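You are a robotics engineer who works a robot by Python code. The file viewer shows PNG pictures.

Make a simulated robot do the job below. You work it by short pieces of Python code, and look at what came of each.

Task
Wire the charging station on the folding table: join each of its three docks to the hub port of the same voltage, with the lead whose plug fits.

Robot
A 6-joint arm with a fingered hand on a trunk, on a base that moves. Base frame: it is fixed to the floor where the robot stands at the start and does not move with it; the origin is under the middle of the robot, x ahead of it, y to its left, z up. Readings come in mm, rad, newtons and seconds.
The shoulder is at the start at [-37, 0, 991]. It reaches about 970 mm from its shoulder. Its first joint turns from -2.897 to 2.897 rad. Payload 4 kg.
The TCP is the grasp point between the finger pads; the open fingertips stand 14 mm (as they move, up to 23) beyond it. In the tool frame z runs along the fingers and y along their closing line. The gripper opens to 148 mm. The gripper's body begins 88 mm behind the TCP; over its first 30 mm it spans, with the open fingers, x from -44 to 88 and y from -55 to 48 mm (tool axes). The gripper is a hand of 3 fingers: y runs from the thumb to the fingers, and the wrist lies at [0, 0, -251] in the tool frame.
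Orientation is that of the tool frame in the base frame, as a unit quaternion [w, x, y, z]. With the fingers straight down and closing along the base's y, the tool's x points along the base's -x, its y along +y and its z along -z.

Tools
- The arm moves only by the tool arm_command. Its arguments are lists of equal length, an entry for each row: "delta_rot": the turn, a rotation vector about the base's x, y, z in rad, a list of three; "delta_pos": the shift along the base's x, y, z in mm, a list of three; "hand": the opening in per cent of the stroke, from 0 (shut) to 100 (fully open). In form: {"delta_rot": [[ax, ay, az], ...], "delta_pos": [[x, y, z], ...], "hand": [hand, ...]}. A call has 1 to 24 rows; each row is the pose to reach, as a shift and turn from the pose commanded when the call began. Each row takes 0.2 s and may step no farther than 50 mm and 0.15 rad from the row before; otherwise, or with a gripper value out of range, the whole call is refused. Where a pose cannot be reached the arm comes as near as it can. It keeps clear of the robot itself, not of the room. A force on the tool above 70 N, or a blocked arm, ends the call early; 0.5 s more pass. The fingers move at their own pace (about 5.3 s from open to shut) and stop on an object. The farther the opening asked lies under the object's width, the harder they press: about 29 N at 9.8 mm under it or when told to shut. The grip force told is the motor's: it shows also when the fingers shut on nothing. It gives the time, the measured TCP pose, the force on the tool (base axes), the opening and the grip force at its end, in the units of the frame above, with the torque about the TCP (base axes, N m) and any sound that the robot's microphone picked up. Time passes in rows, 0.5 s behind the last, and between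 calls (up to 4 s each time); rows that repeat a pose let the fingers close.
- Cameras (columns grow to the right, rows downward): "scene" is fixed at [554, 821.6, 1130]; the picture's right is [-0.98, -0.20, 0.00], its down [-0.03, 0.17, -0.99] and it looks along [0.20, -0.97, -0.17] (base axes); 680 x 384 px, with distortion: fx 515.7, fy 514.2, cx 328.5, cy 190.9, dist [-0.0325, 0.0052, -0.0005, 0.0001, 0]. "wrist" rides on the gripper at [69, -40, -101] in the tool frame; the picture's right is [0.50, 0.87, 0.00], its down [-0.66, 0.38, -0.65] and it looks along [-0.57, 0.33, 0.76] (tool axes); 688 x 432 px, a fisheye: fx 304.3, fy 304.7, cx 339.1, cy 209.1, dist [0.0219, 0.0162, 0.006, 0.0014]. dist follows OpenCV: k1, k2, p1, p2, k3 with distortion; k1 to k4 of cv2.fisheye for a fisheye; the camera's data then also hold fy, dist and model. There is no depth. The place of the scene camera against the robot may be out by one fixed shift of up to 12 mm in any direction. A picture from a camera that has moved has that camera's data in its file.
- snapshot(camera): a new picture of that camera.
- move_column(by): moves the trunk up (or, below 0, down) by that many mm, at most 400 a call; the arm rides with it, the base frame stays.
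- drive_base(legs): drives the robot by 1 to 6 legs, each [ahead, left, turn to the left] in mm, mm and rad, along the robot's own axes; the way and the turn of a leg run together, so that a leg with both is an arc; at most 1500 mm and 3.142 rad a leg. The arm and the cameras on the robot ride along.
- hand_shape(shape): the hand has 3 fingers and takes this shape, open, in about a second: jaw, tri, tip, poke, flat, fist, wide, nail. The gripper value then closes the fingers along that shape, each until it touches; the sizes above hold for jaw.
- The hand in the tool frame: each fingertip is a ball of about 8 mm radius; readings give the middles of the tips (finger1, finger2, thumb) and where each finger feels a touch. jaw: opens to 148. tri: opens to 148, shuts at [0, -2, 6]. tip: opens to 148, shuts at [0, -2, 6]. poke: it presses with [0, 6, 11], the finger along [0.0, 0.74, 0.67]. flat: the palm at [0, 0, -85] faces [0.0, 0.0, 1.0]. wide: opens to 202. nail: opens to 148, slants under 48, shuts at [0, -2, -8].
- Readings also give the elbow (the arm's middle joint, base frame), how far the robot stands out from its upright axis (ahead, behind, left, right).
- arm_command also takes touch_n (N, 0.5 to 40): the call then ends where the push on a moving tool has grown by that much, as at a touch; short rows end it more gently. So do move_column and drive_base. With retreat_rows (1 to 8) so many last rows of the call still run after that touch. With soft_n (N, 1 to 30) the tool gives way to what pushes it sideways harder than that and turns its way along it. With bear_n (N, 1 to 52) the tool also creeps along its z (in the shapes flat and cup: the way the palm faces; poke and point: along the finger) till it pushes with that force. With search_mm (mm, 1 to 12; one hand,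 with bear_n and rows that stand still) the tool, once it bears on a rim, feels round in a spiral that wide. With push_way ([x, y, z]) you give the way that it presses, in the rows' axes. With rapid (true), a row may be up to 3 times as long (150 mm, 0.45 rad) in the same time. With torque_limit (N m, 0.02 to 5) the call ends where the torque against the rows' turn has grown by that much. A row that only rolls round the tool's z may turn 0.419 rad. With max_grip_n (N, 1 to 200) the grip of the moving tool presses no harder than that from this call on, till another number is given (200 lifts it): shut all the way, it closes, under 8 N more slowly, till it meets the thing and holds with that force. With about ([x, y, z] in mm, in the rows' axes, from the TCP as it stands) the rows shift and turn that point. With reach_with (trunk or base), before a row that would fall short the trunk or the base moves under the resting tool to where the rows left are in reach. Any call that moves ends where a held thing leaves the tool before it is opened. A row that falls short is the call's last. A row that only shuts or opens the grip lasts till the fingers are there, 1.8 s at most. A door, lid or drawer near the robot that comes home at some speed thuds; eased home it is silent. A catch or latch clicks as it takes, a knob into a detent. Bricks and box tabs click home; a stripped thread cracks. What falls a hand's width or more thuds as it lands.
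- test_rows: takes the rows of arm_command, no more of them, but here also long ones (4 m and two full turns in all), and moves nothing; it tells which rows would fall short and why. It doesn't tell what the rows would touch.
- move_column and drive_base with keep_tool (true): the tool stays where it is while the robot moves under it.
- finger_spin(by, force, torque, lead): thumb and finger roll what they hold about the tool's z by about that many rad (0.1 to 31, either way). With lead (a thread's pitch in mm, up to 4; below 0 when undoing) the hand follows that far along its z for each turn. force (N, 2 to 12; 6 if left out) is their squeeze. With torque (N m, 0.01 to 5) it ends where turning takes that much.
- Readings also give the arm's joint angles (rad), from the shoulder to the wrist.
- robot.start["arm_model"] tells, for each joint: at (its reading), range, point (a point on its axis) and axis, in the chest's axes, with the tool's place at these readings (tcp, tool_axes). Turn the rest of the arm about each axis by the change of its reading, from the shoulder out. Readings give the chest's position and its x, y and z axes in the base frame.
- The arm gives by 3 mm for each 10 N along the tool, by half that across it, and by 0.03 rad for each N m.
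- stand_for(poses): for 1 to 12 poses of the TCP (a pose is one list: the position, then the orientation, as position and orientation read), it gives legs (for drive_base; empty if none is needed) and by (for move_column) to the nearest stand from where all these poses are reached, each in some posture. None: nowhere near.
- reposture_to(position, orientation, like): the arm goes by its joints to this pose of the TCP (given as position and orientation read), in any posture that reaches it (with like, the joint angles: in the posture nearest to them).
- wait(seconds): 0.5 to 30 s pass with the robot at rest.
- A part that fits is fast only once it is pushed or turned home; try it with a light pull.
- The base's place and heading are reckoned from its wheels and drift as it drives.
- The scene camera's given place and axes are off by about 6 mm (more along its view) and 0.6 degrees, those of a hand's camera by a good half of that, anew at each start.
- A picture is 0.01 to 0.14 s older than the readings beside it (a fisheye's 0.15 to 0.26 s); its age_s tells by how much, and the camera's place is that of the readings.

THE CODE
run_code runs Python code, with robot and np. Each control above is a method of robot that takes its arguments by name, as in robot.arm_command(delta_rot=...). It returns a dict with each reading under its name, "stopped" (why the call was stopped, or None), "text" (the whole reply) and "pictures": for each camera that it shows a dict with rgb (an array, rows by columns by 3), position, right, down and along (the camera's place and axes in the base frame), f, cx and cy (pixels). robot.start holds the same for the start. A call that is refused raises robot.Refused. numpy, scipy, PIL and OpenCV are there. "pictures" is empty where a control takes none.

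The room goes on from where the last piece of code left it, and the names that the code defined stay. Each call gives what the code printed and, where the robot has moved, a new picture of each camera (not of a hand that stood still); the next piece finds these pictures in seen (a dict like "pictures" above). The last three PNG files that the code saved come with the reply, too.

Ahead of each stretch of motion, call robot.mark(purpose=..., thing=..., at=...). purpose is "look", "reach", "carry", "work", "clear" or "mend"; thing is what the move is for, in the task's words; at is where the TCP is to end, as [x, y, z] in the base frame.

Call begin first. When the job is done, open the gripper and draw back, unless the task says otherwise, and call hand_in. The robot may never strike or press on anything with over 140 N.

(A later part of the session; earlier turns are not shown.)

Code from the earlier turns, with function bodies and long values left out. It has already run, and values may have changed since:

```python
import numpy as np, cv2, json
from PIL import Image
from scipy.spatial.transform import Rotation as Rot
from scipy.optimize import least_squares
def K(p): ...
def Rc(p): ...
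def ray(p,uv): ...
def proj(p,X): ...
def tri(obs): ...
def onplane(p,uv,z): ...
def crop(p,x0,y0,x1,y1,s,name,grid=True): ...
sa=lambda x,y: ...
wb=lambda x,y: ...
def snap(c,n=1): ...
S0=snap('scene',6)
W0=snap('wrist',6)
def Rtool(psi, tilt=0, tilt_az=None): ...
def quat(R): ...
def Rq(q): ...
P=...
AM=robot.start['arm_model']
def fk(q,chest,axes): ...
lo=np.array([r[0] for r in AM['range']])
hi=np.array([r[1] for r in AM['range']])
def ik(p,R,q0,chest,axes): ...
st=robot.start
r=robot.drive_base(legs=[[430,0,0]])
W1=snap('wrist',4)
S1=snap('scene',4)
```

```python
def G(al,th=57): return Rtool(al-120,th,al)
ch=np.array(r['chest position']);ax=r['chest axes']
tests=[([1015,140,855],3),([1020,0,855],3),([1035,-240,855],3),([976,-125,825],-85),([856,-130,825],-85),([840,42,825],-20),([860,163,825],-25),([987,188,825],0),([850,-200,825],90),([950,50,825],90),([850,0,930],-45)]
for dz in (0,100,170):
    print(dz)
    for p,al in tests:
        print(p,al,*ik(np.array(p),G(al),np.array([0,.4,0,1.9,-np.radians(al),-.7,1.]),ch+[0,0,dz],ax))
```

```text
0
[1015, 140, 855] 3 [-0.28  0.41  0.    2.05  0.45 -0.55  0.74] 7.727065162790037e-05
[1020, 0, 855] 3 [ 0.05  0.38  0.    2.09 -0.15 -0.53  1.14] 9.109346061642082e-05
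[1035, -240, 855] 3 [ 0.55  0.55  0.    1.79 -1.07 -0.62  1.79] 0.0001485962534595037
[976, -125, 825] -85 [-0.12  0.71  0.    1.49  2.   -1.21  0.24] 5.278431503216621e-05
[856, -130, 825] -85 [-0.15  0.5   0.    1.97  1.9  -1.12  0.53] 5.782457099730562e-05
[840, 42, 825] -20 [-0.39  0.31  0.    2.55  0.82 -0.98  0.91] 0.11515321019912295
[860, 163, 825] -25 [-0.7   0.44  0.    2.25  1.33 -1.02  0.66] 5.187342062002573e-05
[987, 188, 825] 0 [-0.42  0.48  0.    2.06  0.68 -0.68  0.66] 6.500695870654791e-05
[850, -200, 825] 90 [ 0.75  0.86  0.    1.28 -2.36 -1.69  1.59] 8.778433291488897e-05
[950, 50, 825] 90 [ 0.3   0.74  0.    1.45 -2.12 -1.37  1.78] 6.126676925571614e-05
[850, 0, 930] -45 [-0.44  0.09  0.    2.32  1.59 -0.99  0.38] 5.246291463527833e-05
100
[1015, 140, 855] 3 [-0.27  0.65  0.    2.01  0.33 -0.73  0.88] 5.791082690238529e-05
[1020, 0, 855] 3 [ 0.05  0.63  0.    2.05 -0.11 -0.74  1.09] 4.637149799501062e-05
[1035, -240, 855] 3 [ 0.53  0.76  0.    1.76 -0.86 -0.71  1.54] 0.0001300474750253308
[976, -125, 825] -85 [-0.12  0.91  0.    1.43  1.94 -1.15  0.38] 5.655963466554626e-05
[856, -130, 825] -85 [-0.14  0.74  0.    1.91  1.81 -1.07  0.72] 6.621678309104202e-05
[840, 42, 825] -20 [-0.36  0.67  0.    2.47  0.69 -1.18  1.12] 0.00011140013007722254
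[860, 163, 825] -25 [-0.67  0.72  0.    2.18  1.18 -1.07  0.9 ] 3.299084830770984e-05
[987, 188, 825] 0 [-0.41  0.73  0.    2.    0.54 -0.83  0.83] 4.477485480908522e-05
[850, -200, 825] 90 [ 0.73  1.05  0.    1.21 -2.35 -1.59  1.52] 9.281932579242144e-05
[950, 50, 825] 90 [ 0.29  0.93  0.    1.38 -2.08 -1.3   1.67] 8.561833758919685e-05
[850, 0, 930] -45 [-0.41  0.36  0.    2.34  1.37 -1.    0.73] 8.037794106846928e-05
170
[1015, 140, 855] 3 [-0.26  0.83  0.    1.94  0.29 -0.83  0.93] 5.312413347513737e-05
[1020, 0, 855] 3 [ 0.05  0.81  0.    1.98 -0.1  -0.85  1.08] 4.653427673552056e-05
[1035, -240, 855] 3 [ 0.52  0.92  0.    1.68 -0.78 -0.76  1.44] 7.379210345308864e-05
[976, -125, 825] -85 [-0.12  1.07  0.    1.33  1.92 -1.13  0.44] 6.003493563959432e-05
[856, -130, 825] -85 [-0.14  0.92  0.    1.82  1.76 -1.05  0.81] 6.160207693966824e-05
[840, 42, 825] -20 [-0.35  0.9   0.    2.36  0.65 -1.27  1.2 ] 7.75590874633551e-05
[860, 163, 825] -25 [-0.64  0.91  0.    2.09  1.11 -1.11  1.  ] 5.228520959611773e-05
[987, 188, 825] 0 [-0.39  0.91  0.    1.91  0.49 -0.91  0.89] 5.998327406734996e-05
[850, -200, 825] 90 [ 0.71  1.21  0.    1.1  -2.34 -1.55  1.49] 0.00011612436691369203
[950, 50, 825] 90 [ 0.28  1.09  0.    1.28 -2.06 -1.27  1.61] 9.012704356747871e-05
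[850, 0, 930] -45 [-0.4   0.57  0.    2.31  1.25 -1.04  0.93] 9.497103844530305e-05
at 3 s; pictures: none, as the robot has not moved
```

```python
robot.mark(purpose='reach',thing='red lead, hub plug',at=[870,0,930])
r=robot.move_column(by=100)
print(r['text'])
ch=np.array(r['chest position']);ax=r['chest axes']
q1,e=ik(np.array([870,0,930]),G(-45),np.array([-.4,.4,0,2.3,1.3,-1,.7]),ch,ax);print(q1,e)
q0=np.array(r['joint angles'])
for s in np.linspace(0,1,11):
    o=fk(q0+(q1-q0)*s,ch,ax);print(o[0],o[1][:,2])
```

```text
time: 4.7
position: [743.8, -117.8, 1190.4]
orientation: [0.0, -0.01, 1.0, 0.0]
wrist_force: [-0.4, 0.6, -0.1]
torque: [0.0, 0.02, 0.01]
grip_width: 147.8
gripper_force: 0.1
shape: jaw
fingertips: [[70.8, 40.4, 6.5], [-70.9, 41.1, 5.6], [1.0, -81.8, 5.6]]
joint angles: [0.414, -0.175, 0.0, 1.77, 0.065, 1.398, -1.991]
elbow: [423.5, 13.2, 1460.2]
trunk travel left (down, up): [-240.0, 77.0]
robot x, y, heading: [425.7, 2.7, 0.018]
stands out: [403.0, 297.0, 330.0, 260.0]
chest position: [359.0, 3.5, 1092.4]
chest axes: [[0.9869, 0.0185, -0.16], [-0.0188, 0.9998, 0.0], [0.16, 0.003, 0.9871]]
[-0.39  0.4   0.    2.3   1.38 -0.97  0.69] 6.2363743651062e-05
[ 744.04 -117.74 1189.94] [ 0. -0. -1.]
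[ 808.11  -79.82 1152.02] [ 0.16  0.08 -0.98]
[ 862.77  -39.73 1120.48] [ 0.3   0.15 -0.94]
[ 907.05   -3.34 1092.81] [ 0.43  0.2  -0.88]
[ 940.19   25.22 1066.15] [ 0.53  0.19 -0.82]
[ 961.29   43.72 1038.38] [ 0.61  0.14 -0.78]
[ 969.29   51.48 1008.99] [ 0.67  0.05 -0.74]
[963.38  49.08 979.56] [ 0.69 -0.08 -0.71]
[943.65  37.98 953.54] [ 0.69 -0.24 -0.68]
[911.52  20.54 935.5 ] [ 0.65 -0.42 -0.63]
[870.  -0. 930.] [ 0.59 -0.59 -0.54]
at 5 s; pictures: scene, wrist
```

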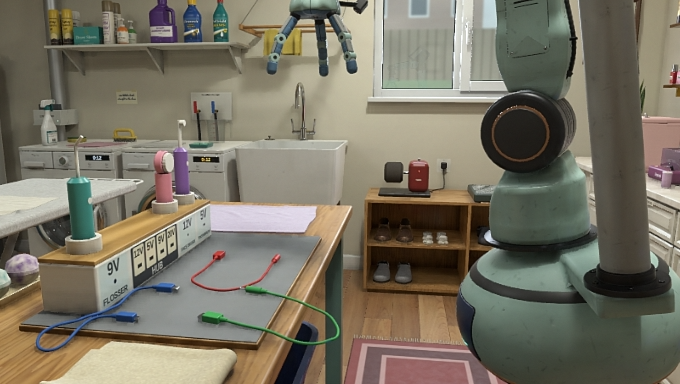

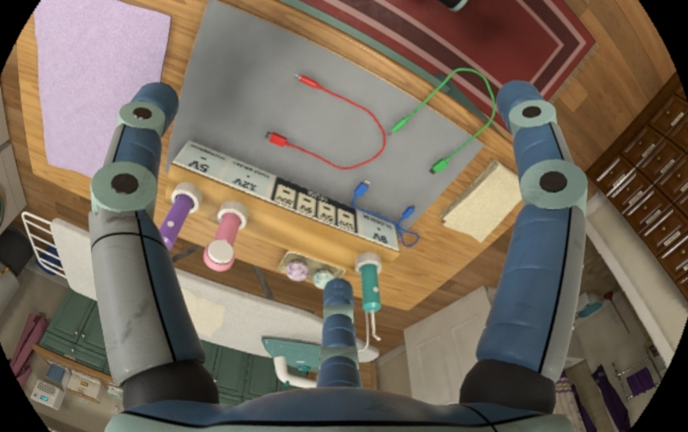

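```python
W2=snap('wrist',4);r2=r
tp=np.array([835,-10,945.])
q1,e=ik(tp,G(-45),q1,ch,ax);print(q1,e)
hp=np.array([[71,41,6],[-71,41,6],[0,-82,6],[80,-46,-101]])
mx=max((fk(q0+(q1-q0)*s,ch,ax)[0]+hp@fk(q0+(q1-q0)*s,ch,ax)[1].T)[:,0].max() for s in np.linspace(0,1,21));print(mx)
if mx<1030:
    robot.mark(purpose='reach',thing='red lead, hub plug',at=tp.tolist())
    r=robot.reposture_to(position=tp.tolist(),orientation=[float(x) for x in quat(G(-45))],like=q1.tolist())
    print(r['text'])
    W3=snap('wrist',4);S3=snap('scene',4);r3=r
    crop(W3,0,0,688,432,2,'c.png')
```

```text
[-0.41  0.31  0.    2.42  1.38 -0.98  0.73] 7.840030849351713e-05
1000.1852306855216
time: 8.4
position: [835.8, -9.4, 945.5]
orientation: [0.288, 0.872, -0.114, 0.379]
wrist_force: [-0.8, -0.2, 0.9]
torque: [0.02, 0.01, 0.04]
grip_width: 147.8
gripper_force: 0.0
shape: jaw
fingertips: [[70.8, 40.4, 6.5], [-70.9, 41.1, 5.6], [1.0, -81.8, 5.6]]
joint angles: [-0.41, 0.312, 0.0, 2.421, 1.374, -0.979, 0.728]
elbow: [579.4, 65.7, 1407.6]
trunk travel left (down, up): [-240.0, 77.0]
robot x, y, heading: [425.7, 2.7, 0.018]
stands out: [466.0, 297.0, 330.0, 260.0]
chest position: [360.2, 3.1, 1092.4]
chest axes: [[0.9869, 0.0185, -0.1605], [-0.0188, 0.9998, 0.0], [0.1605, 0.003, 0.987]]
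at 8 s; pictures: scene, wrist, c.png
```

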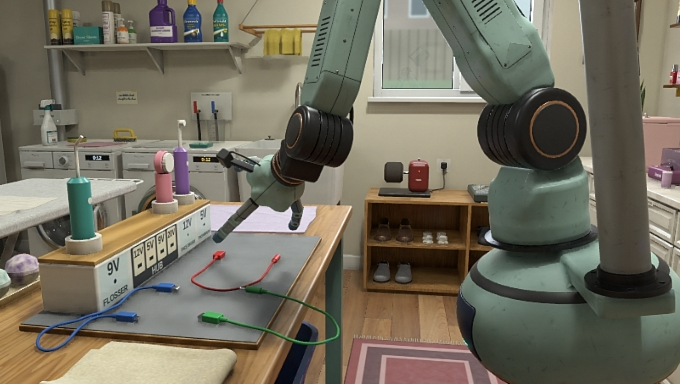

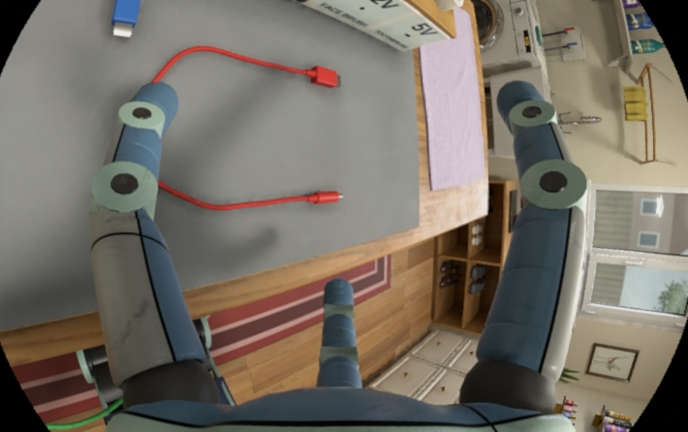

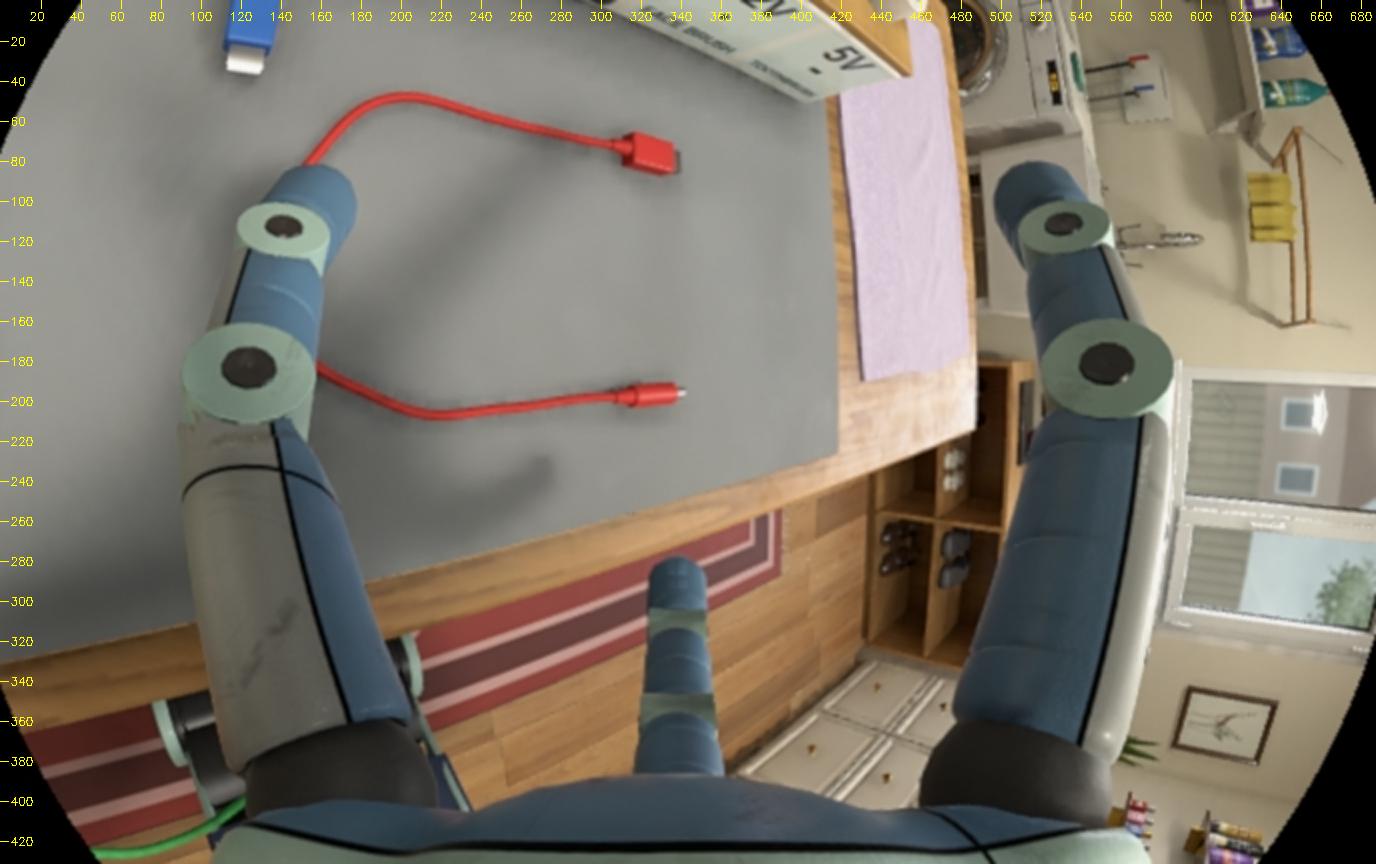

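```python
def multi(items,name,cols=3,s=12,w=40,h=32):
    ims=[]
    for p,(u,v) in items:
        H,Wd=p['rgb'].shape[:2]
        x0=int(np.clip(u-w//2,0,Wd-w));y0=int(np.clip(v-h//2,0,H-h))
        ims.append(crop(p,x0,y0,x0+w,y0+h,s,'/tmp/t.jpg'))
    while len(ims)%cols: ims.append(ims[0]*0)
    Image.fromarray(np.vstack([np.hstack(ims[i:i+cols]) for i in range(0,len(ims),cols)])).save(name)
multi([(W3,(326,197)),(W3,(323,76)),(W3,(124,22)),(W1,(298,104)),(W1,(404,160)),(W2,(396,128)),(W2,(305,80)),(S0,(248,289)),(W3,(407,35))],'a.png')
```

```text
at 8 s; pictures: a.png
```

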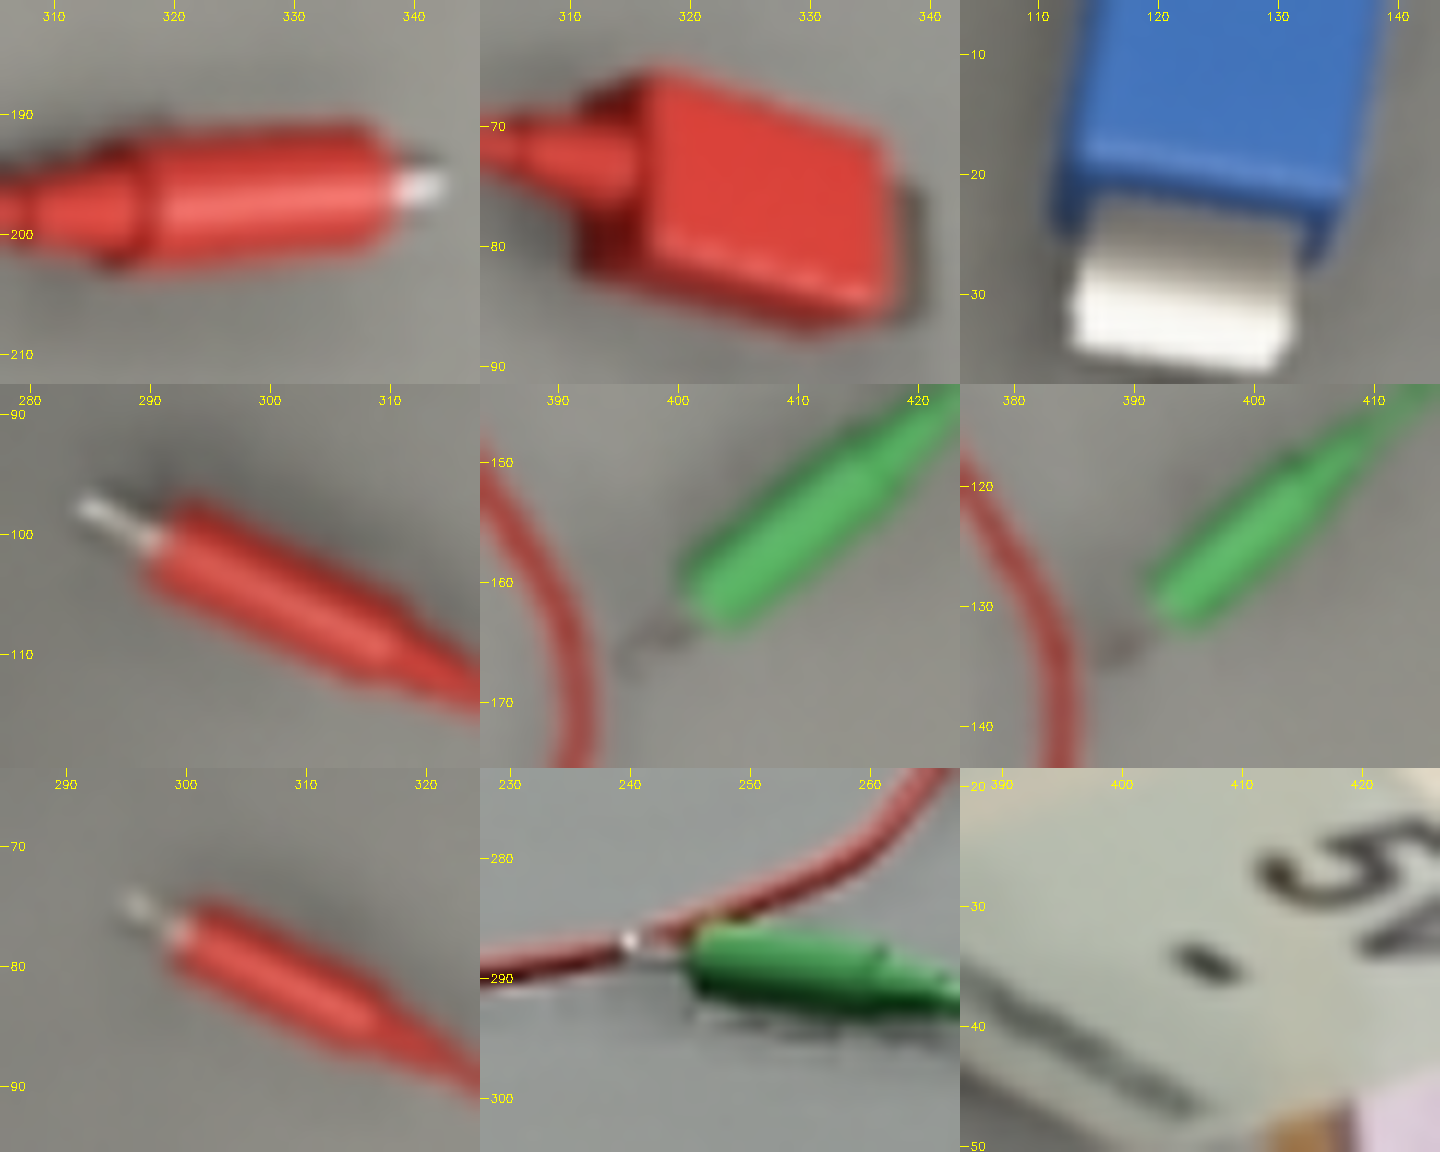

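```python
def pose(r_=None):
    r_=r_ or r; return np.array(r_['position'],float),Rq(r_['orientation'])
HAND=100
def brief(r):
    keep=[l for l in r['text'].split('\n') if not l.startswith(('elbow','trunk travel','robot x','stands out','chest','shape'))]
    print(' | '.join(keep))
def rows_for(way,speed=30,rs=0.11,n=None,ease=True):
    p0,R0=pose(); pts=[(p0,R0)]+[(np.array(p,float),R) for p,R in way]
    cost=[max(np.linalg.norm(b[0]-a[0])/speed,Rot.from_matrix(b[1]@a[1].T).magnitude()/rs,1e-6) for a,b in zip(pts,pts[1:])]
    T=np.r_[0,np.cumsum(cost)]; n=n or int(min(24,max(1,np.ceil(T[-1]*(1.15 if ease else 1)))))
    dp=[];dr=[]
    for i in range(1,n+1):
        u=i/n
        if ease: u=0.65*u+0.35*(3*u*u-2*u**3)
        t=u*T[-1]; k=min(np.searchsorted(T,t,side='right')-1,len(cost)-1); s=(t-T[k])/cost[k]
        a,b=pts[k],pts[k+1]
        R=Rot.from_rotvec(Rot.from_matrix(b[1]@a[1].T).as_rotvec()*s).as_matrix()@a[1]
        dp.append((a[0]+(b[0]-a[0])*s-p0).tolist()); dr.append(Rot.from_matrix(R@R0.T).as_rotvec().tolist())
    return dp,dr
def go(way,hand=None,speed=30,rs=0.11,n=None,ease=True,**kw):
    global r,HAND
    if hand is not None: HAND=hand
    dp,dr=rows_for(way,speed,rs,n,ease)
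    r=robot.arm_command(delta_pos=dp,delta_rot=dr,hand=[float(HAND)]*len(dp),**kw); brief(r); return r
V={0:(W0,S0,robot.start),2:(W2,None,r2),3:(W3,S3,r3)}
def view(n=3):
    global W,S
    k=max(V)+1; W=snap('wrist',n);S=snap('scene',n);V[k]=(W,S,r); print('view',k); return k
robot.mark(purpose='reach',thing='red lead, hub plug',at=[885,-45,875])
go([([885,-45,875],G(-62))],hand=24,n=18)
view(); crop(W,0,0,688,432,2,'c.png')
```

```text
time: 12.5 | position: [884.8, -44.9, 874.7] | orientation: [0.346, 0.845, -0.241, 0.329] | wrist_force: [0.5, 1.7, 0.0] | torque: [-0.02, -0.02, 0.03] | grip_width: 35.6 | gripper_force: 0.1 | fingertips: [[21.8, 13.4, 5.6], [-22.1, 14.2, 6.5], [0.0, -25.8, 5.7]] | joint angles: [-0.309, 0.613, 0.0, 2.089, 1.587, -1.025, 0.698] | joints allow a turn about the tool's z of: [2.269, -3.665]
view 4
at 12 s; pictures: scene, wrist, c.png
```

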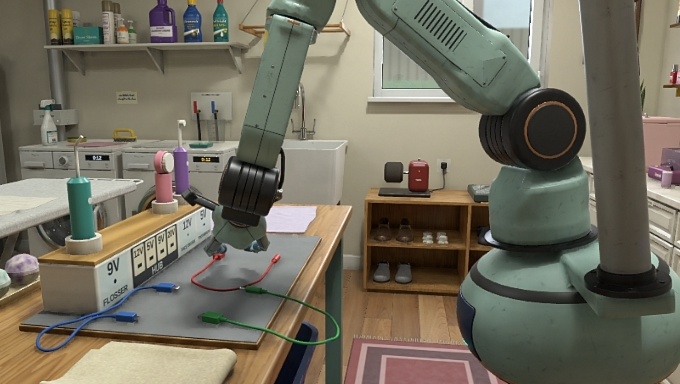

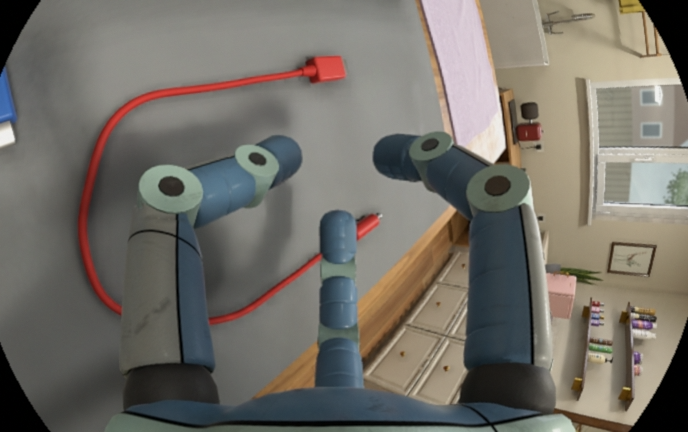

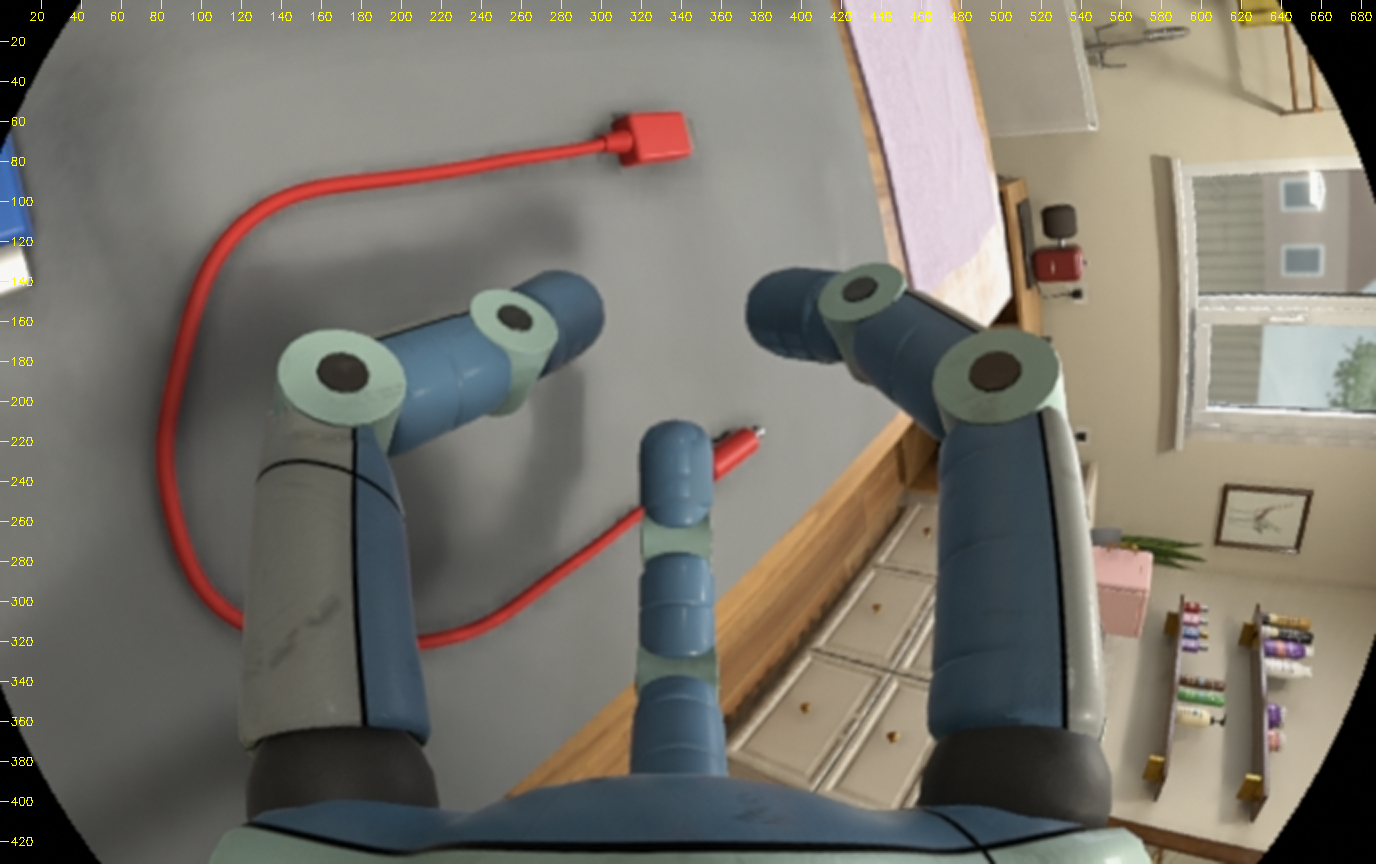

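```python
np.set_printoptions(precision=3)
for k,(w,s,rr) in V.items():
    p,R=pose(rr); print(k,R.T@(w['position']-p),Rot.from_matrix(R.T@Rc(w)).as_rotvec(), fk(rr['joint angles'],np.array(rr['chest position']),rr['chest axes'])[0]-p)
np.set_printoptions(precision=2)
multi([(W,(370,222)),(W,(327,69)),(S0,(115,281)),(S0,(192,232)),(W1,(383,268)),(W1,(233,214)),(W1,(335,251)),(W1,(290,235)),(W1,(182,194))],'a.png')
crop(W2,165,135,425,260,5,'b.png')
```

```text
0 [  68.6  -37.7 -101.5] [-0.645 -0.373  1.   ] [-0.36   0.462  1.116]
2 [ 67.717 -40.154 -99.8  ] [-0.645 -0.373  1.003] [ 0.244  0.06  -0.46 ]
3 [  68.449  -40.179 -100.894] [-0.646 -0.374  1.   ] [ 0.385  0.139 -0.889]
4 [  68.989  -40.107 -101.504] [-0.644 -0.372  1.001] [ 0.833 -0.266 -0.707]
at 12 s; pictures: a.png, b.png
```

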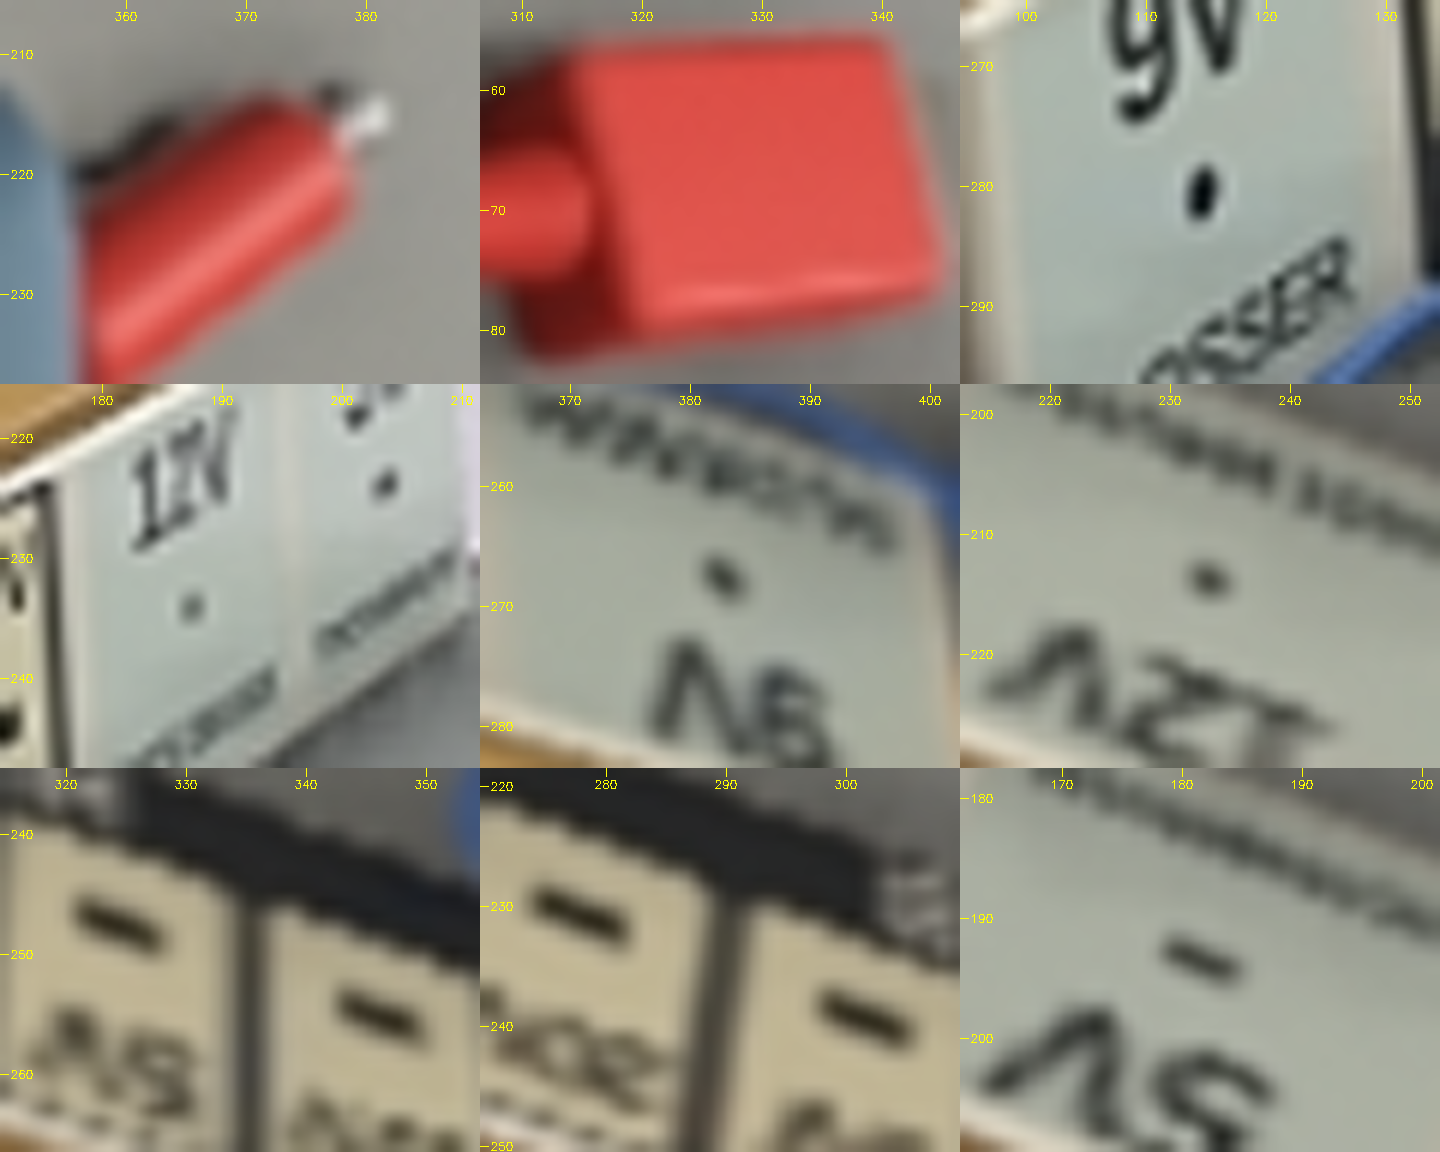

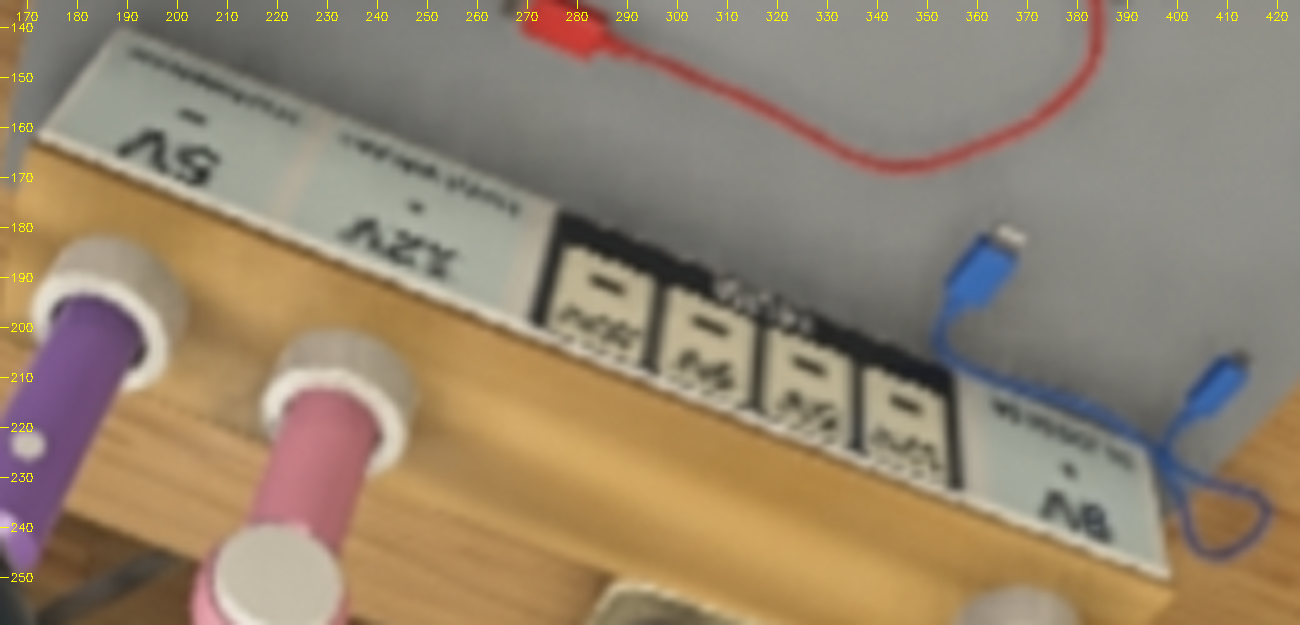

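```python
V[1]=(W1,S1,dict(position=[743.6,-119.5,1090.7],orientation=[0,-0.0087,1,0]))
CT=np.array([69,-39.84,-101.]); CR=Rot.from_rotvec([-0.645,-0.373,1.001]).as_matrix()
def tpose(k):
    w,s,rr=V[k]; p,R=pose(rr); R2=Rot.from_matrix(Rc(w)@CR.T)
    Rm=Rot.from_quat([Rot.from_matrix(R).as_quat(),R2.as_quat()]).mean().as_matrix()
    ps=[p,w['position']-Rm@CT]
    if 'joint angles' in rr: ps.append(fk(rr['joint angles'],np.array(rr['chest position']),rr['chest axes'])[0]); return np.average(ps,0,[1,1,.5]),Rm
    return np.mean(ps,0),Rm
def mk(p,pos,R):
    q=dict(p);q['position']=pos;q['right'],q['down'],q['along']=R.T;return q
def dark(p,uv,w=6,h=4):
    g=p['rgb'].astype(float).mean(2);u,v=uv
    for i in range(3):
        x0=int(round(u))-w;y0=int(round(v))-h;a=g[y0:y0+2*h+1,x0:x0+2*w+1]
        bg=np.percentile(a,70);m=np.clip(bg-a-0.3*(bg-a.min()),0,None);Y,X=np.mgrid[:a.shape[0],:a.shape[1]]
        u=x0+(m*X).sum()/m.sum();v=y0+(m*Y).sum()/m.sum()
    return np.array([u,v])
OB=[]
names=['d9','h12','h5','h9','h20','d12','d5']
for n_,a,b,c in zip(names,[(115,281),(140,265),(151,257.5),(162,250.5),(171.6,244),(187.6,234),(203.7,224)],[(383,268),(346,255.5),(324.5,247.5),(301.5,239.5),(278,231),(233,214),(181.6,193.6)],[(378,228.5),(345.5,215.5),(326.5,207.5),(306.5,199.5),(286,191.5),(247.5,176),(203,158)]):
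    OB+=[('s',n_,dark(S0,a,3,3),.3),(1,n_,dark(W1,b,6,3),.3),(2,n_,dark(W2,c,5,2),.3)]
OB+=[(3,'d5',dark(W3,(407,35),5,3),.3)]
OB+=[(3,'rA1',(316.5,65.3),.7),(4,'rA1',(314,56.5),.7),(3,'rA2',(336.3,71.5),.7),(4,'rA2',(340.5,55.3),.7),(3,'rA3',(337.5,85.5),.7),(4,'rA3',(345.7,76.5),.7),(3,'rA4',(316.3,80.3),.7),(4,'rA4',(319.5,80.7),.7),
 (1,'rA1',(271.3,180.5),.7),(1,'rA2',(255.7,173.3),.7),(1,'rA3',(259.8,165.3),.7),(1,'rA4',(275.8,172.8),.7)]
def lav(k,pts):
    multi([(V[k][0] if k!='s' else S0,p) for k,p in pts],'a.png',cols=4,s=9)
lav(0,[(1,(136,28)),(2,(170,15)),(3,(431,190)),(4,(461,175)),('s',(304,232)),(1,(181,5)),(3,(418,227)),('s',(321,236)),(3,(402,51)),(1,(166,171)),(2,(189,139)),('s',(211,235))])
for k in (3,4):
    p,R=tpose(k);c=mk(V[k][0],CT,CR);print(proj(c,V[k][2]['fingertips']))
multi([(W3,(155,103)),(W3,(520,100)),(W3,(338,292)),(W,(279,157)),(W,(395,157)),(W,(338,228))],'b.png',w=64,h=64,s=7)
```

```text
[[513.06 107.45]
 [339.48 293.06]
 [164.15 106.86]]
[[393.24 164.36]
 [341.78 229.  ]
 [285.53 162.76]]
at 12 s; pictures: a.png, b.png
```

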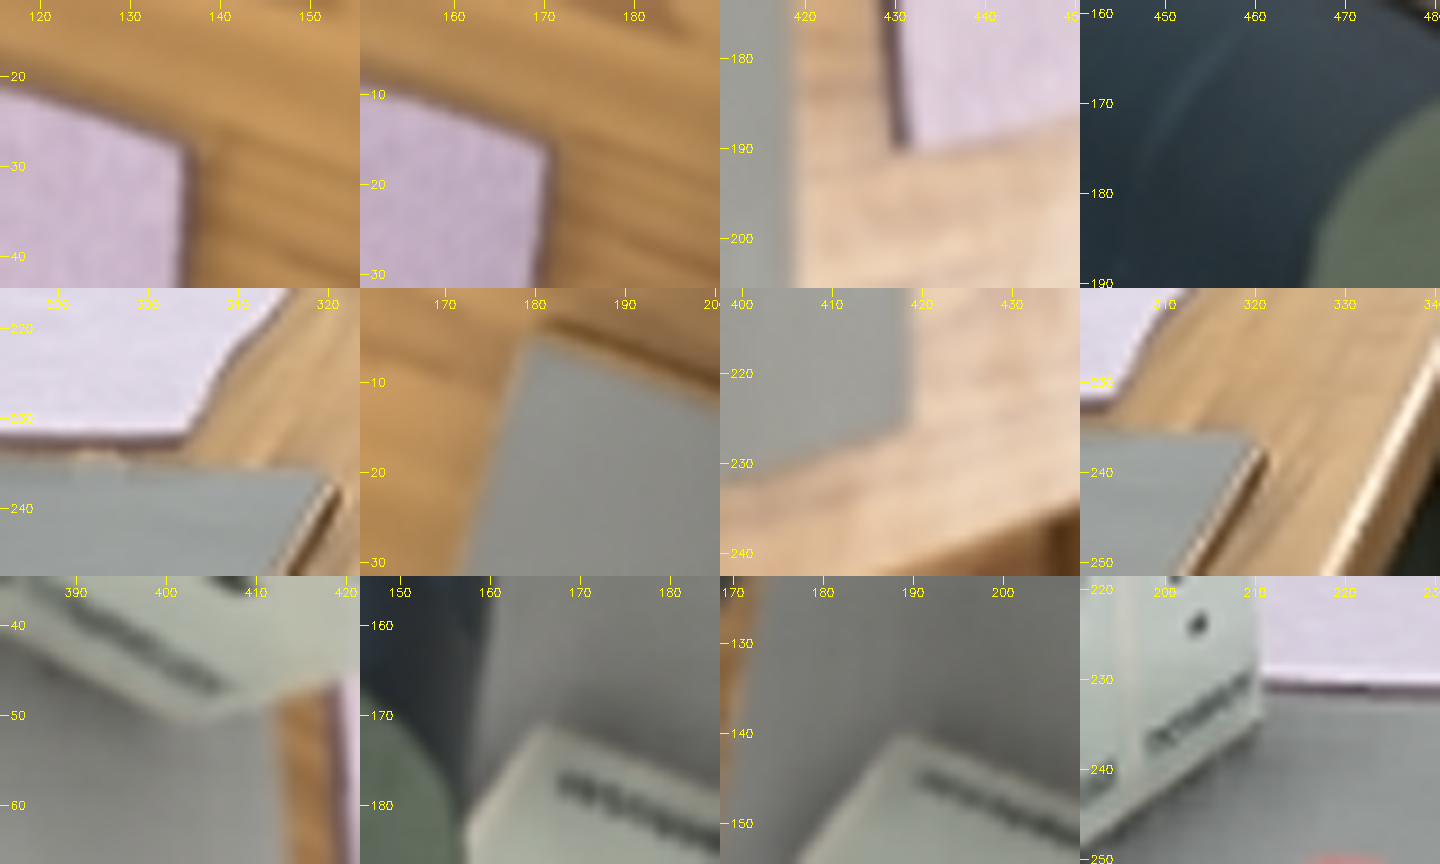

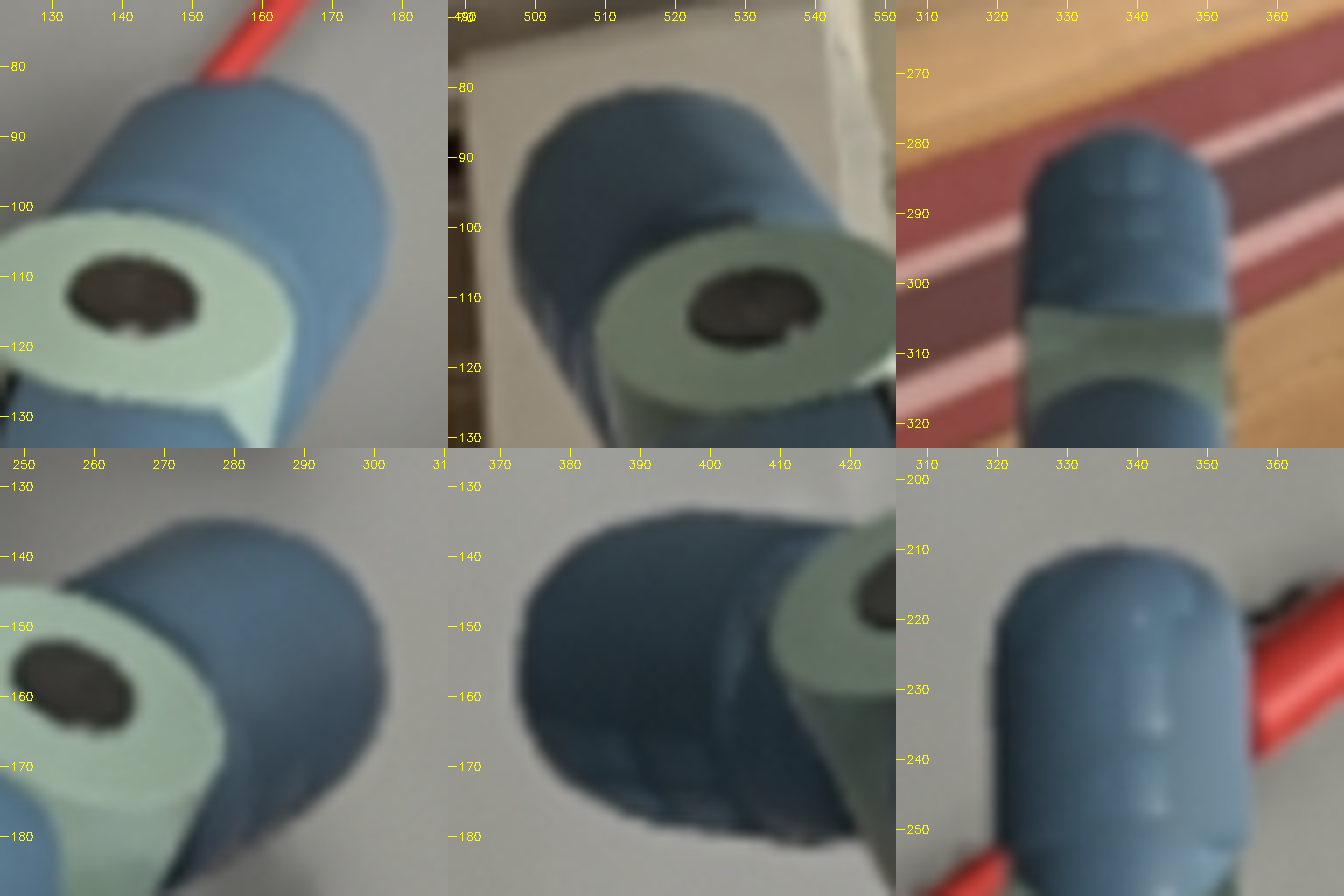

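```python
OB+=[(1,'cl',(136.3,28),.7),(2,'cl',(170.5,15.8),.7),(3,'cl',(431.7,190.3),.7),('s','cl',(304.2,231.6),.7),
(1,'mc',(179.7,5.2),.8),(3,'mc',(418.8,225.7),.8),('s','mc',(320.3,236.2),.8),
(3,'sb',(402.5,51.3),.8),(1,'sb',(165.7,170.7),.8),(2,'sb',(188.7,139.8),.8),('s','sb',(211,234.3),.8)]
E3=np.array([[.866,.5,0],[-.866,.5,0],[0,-1,0]])
TIPS=[(E3[i]*81.9+[0,0,6],uv) for i,uv in enumerate([(517.3,101.3),(338.3,291.2),(157,102.7)])]+[(E3[i]*25.8+[0,0,6],uv) for i,uv in enumerate([(393,155.5),(337.7,227),(281,156.7)])]
def wcam(k,x=None,dv=None):
    x=CAL if x is None else x
    p,R=TP[k] if k in TP else tpose(k)
    if dv is None: dv=DV.get(k,np.zeros(6))
    R=Rot.from_rotvec(dv[3:]).as_matrix()@R;p=p+dv[:3]
    return mk(V[k][0],p+R@(CT+x[:3]),R@CR@Rot.from_rotvec(x[3:6]).as_matrix())
def scam(S_=None,x=None):
    x=CAL if x is None else x;S_=S_ or S0
    return mk(S_,S0['position']+x[6:9],Rc(S0)@Rot.from_rotvec(x[9:12]).as_matrix())
def tcam(w,x=None):
    x=CAL if x is None else x
    return mk(w,CT+x[:3],CR@Rot.from_rotvec(x[3:6]).as_matrix())
CAL=np.zeros(12);DV={};TP={}
def BA(verbose=True):
    global CAL,PT,DV,TP
    ks=sorted({o[0] for o in OB if o[0]!='s'});TP={k:tpose(k) for k in ks}
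    ns=sorted({o[1] for o in OB})
    X0=[tri([(scam() if o[0]=='s' else wcam(o[0]),np.array(o[2])) for o in OB if o[1]==n])[0] for n in ns]
    def f(x):
        dv=x[12:12+6*len(ks)].reshape(-1,6);X=dict(zip(ns,x[12+6*len(ks):].reshape(-1,3)))
        cs={k:wcam(k,x,d) for k,d in zip(ks,dv)};cs['s']=scam(None,x);tc=tcam(W0,x)
        e=[(proj(cs[k],X[n])-uv)/s for k,n,uv,s in OB]+[(proj(tc,P_)-uv)/1.5 for P_,uv in TIPS]
        Q=np.array([X[n] for n in names]);d=Q[-1]-Q[0];d/=np.linalg.norm(d)
        e+=[(Q[:,2]-Q[:,2].mean())/.1,np.cross(Q-Q[0],d)[:,2]/.15]
        e+=[x[:3]/3,x[3:6]/.006,x[6:9]/10,x[9:12]/.015,(dv/([.4]*3+[.0012]*3)).ravel()]
        return np.concatenate(e)
    s=least_squares(f,np.r_[CAL,np.zeros(6*len(ks)),np.ravel(X0)],x_scale='jac',loss='soft_l1',f_scale=2)
    CAL=s.x[:12];DV=dict(zip(ks,s.x[12:12+6*len(ks)].reshape(-1,6)));PT=dict(zip(ns,s.x[12+6*len(ks):].reshape(-1,3)))
    print('cal',CAL[:3],np.degrees(CAL[3:6]),CAL[6:9],np.degrees(CAL[9:]),'rms',np.sqrt(np.mean(s.fun**2)))
    for i,o in enumerate(OB):
        if np.abs(s.fun[2*i:2*i+2]).max()>2: print('  out',o[0],o[1],s.fun[2*i:2*i+2]*o[3])
    if verbose:
        print('tips',s.fun[2*len(OB):2*len(OB)+2*len(TIPS)]*1.5)
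        for n in ns: print(n,PT[n])
        print({k:v[:3] for k,v in DV.items()})
BA()
```

```text
cal [-2.02  3.56  2.05] [-0.07 -0.49  0.12] [-18.92  -8.68   0.67] [-0.65  0.35  0.74] rms 0.6427865760076071
tips [ 0.   -0.39  0.31  0.53  0.44  0.61 -1.06  1.61 -0.11 -0.52  0.51  0.9 ]
cl [ 831.27 -380.82  800.3 ]
d12 [1023.23 -144.54  850.74]
d5 [1027.27 -232.45  850.76]
d9 [1010.6   131.18  850.73]
h12 [1014.03   55.38  850.74]
h20 [1019.76  -69.11  850.75]
h5 [1015.99   13.73  850.75]
h9 [1017.85  -27.63  850.75]
mc [ 778.55 -324.56  806.58]
rA1 [ 958.6  -111.6   816.79]
rA2 [ 958.85 -138.32  817.45]
rA3 [ 942.39 -138.1   818.05]
rA4 [ 941.5  -110.75  817.46]
sb [1030.8  -277.    814.91]
{1: array([-0.42, -0.03, -0.01]), 2: array([0.25, 0.04, 0.03]), 3: array([ 0.22,  0.68, -0.84]), 4: array([-0.06, -0.68,  0.77])}
at 12 s; pictures: none, as the robot has not moved
```

```python
tc=tcam(W)
for nm,uv,nrm in [('thPIP',(171.5,185.5),[1,0,0]),('thDIP',(257,158.5),[1,0,0]),('f1PIP',(497,185),[.5,-.866,0]),('f1DIP',(429.5,144),[.5,-.866,0])]:
    d=ray(tc,uv);nrm=np.array(nrm);X=tc['position']+d*(9.5-tc['position']@nrm)/(d@nrm)-9.5*nrm
    print(nm,X,np.hypot(X[0],X[1]),(G(0)@(X-(E3[2]*25.8+[0,0,6]))))
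def pinch(rad): return -E3[0]*rad/2+[0,0,6]
Rg=G(-89)
tgt=np.array([950.2,-117,816])-Rg@pinch(19)
print(tgt)
robot.mark(purpose='reach',thing='red lead, hub plug',at=tgt.tolist())
go([(tgt+[0,8,24],Rg)],hand=22,speed=20)
view(); crop(W,0,0,688,432,2,'c.png')
```

```text
thPIP [  0.   -53.37 -42.  ] 53.37396489064055 [-47.76  23.88  14.58]
thDIP [ -0.   -35.05 -15.46] 35.048100416859114 [-20.52   8.01   7.81]
f1PIP [ 45.83  26.46 -41.99] 52.91949802293551 [ -4.4  -22.34  81.34]
f1DIP [ 35.92  20.74 -11.7 ] 41.47973809593094 [ 14.77 -22.34  55.25]
[ 950.2  -117.14  827.24]
time: 14.1 | position: [950.3, -108.5, 850.1] | orientation: [0.41, 0.763, -0.437, 0.242] | wrist_force: [-0.1, -0.7, -0.6] | torque: [0.0, -0.01, -0.01] | grip_width: 31.9 | gripper_force: 0.0 | fingertips: [[21.2, 11.7, 5.4], [-20.7, 12.4, 6.3], [-0.2, -25.3, 5.1]] | joint angles: [-0.155, 0.864, 0.0, 1.515, 2.023, -1.206, 0.414] | joints allow a turn about the tool's z of: [2.443, -3.316]
view 5
at 14 s; pictures: scene, wrist, c.png
```

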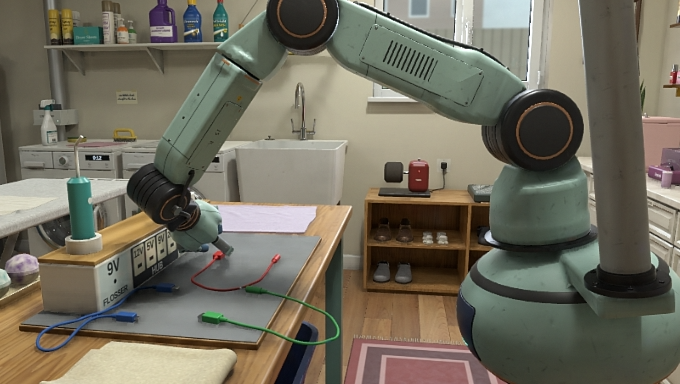

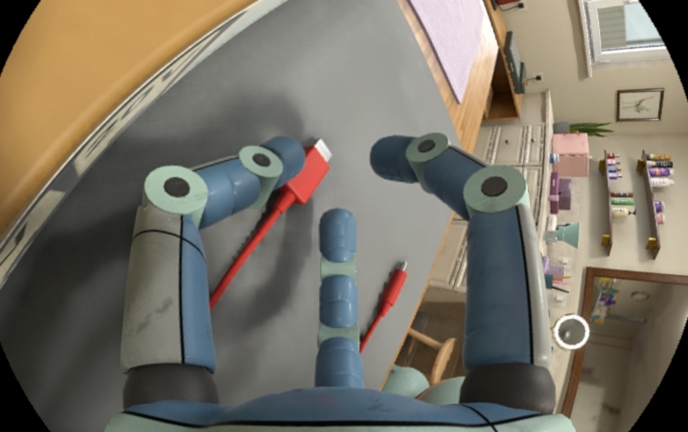

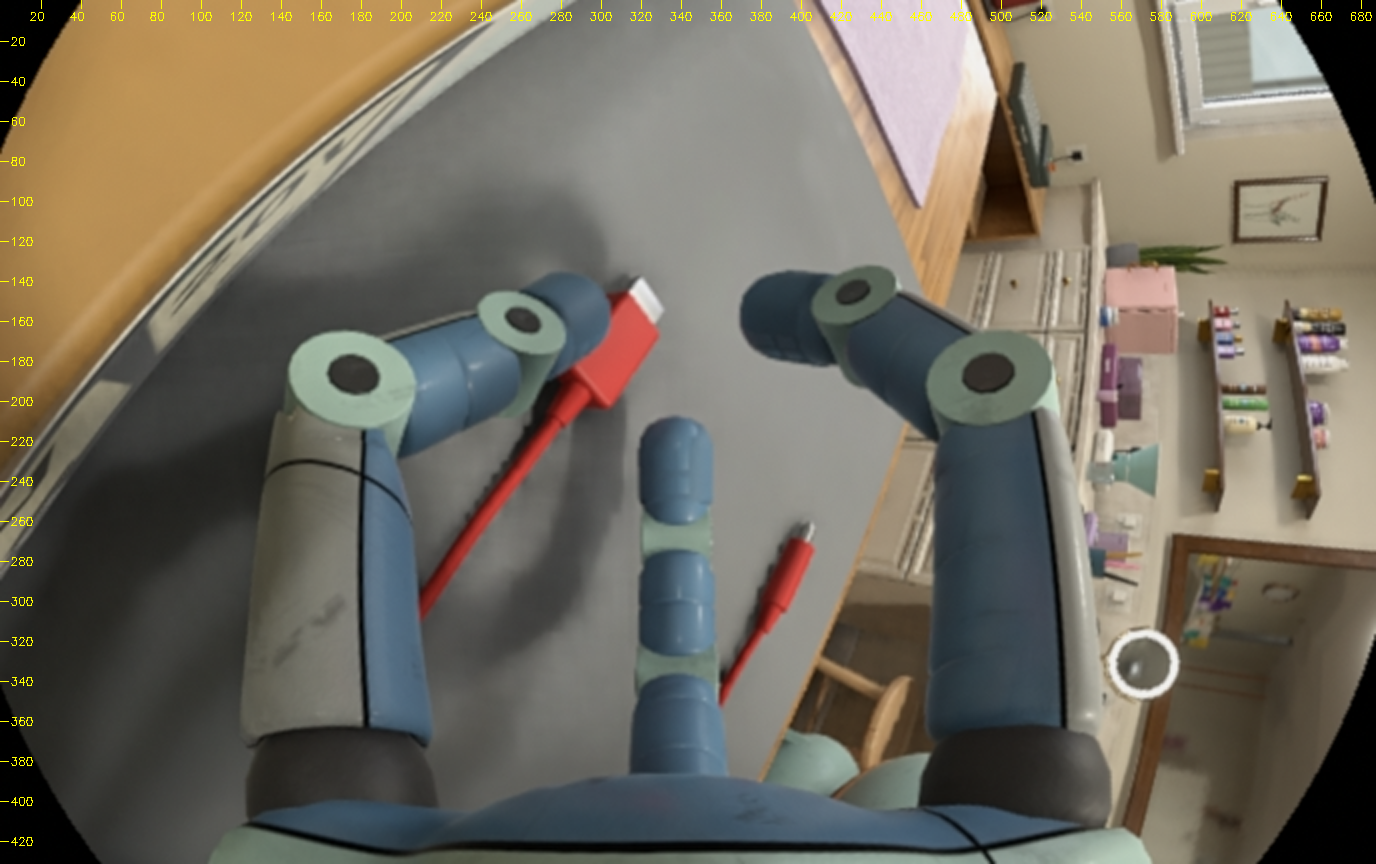

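```python
multi([(W,(396,280)),(W,(316,158)),(W,(296,194)),(W,(459,100))],'a.png',cols=2,w=52,h=46,s=12)
```

```text
at 14 s; pictures: a.png
```

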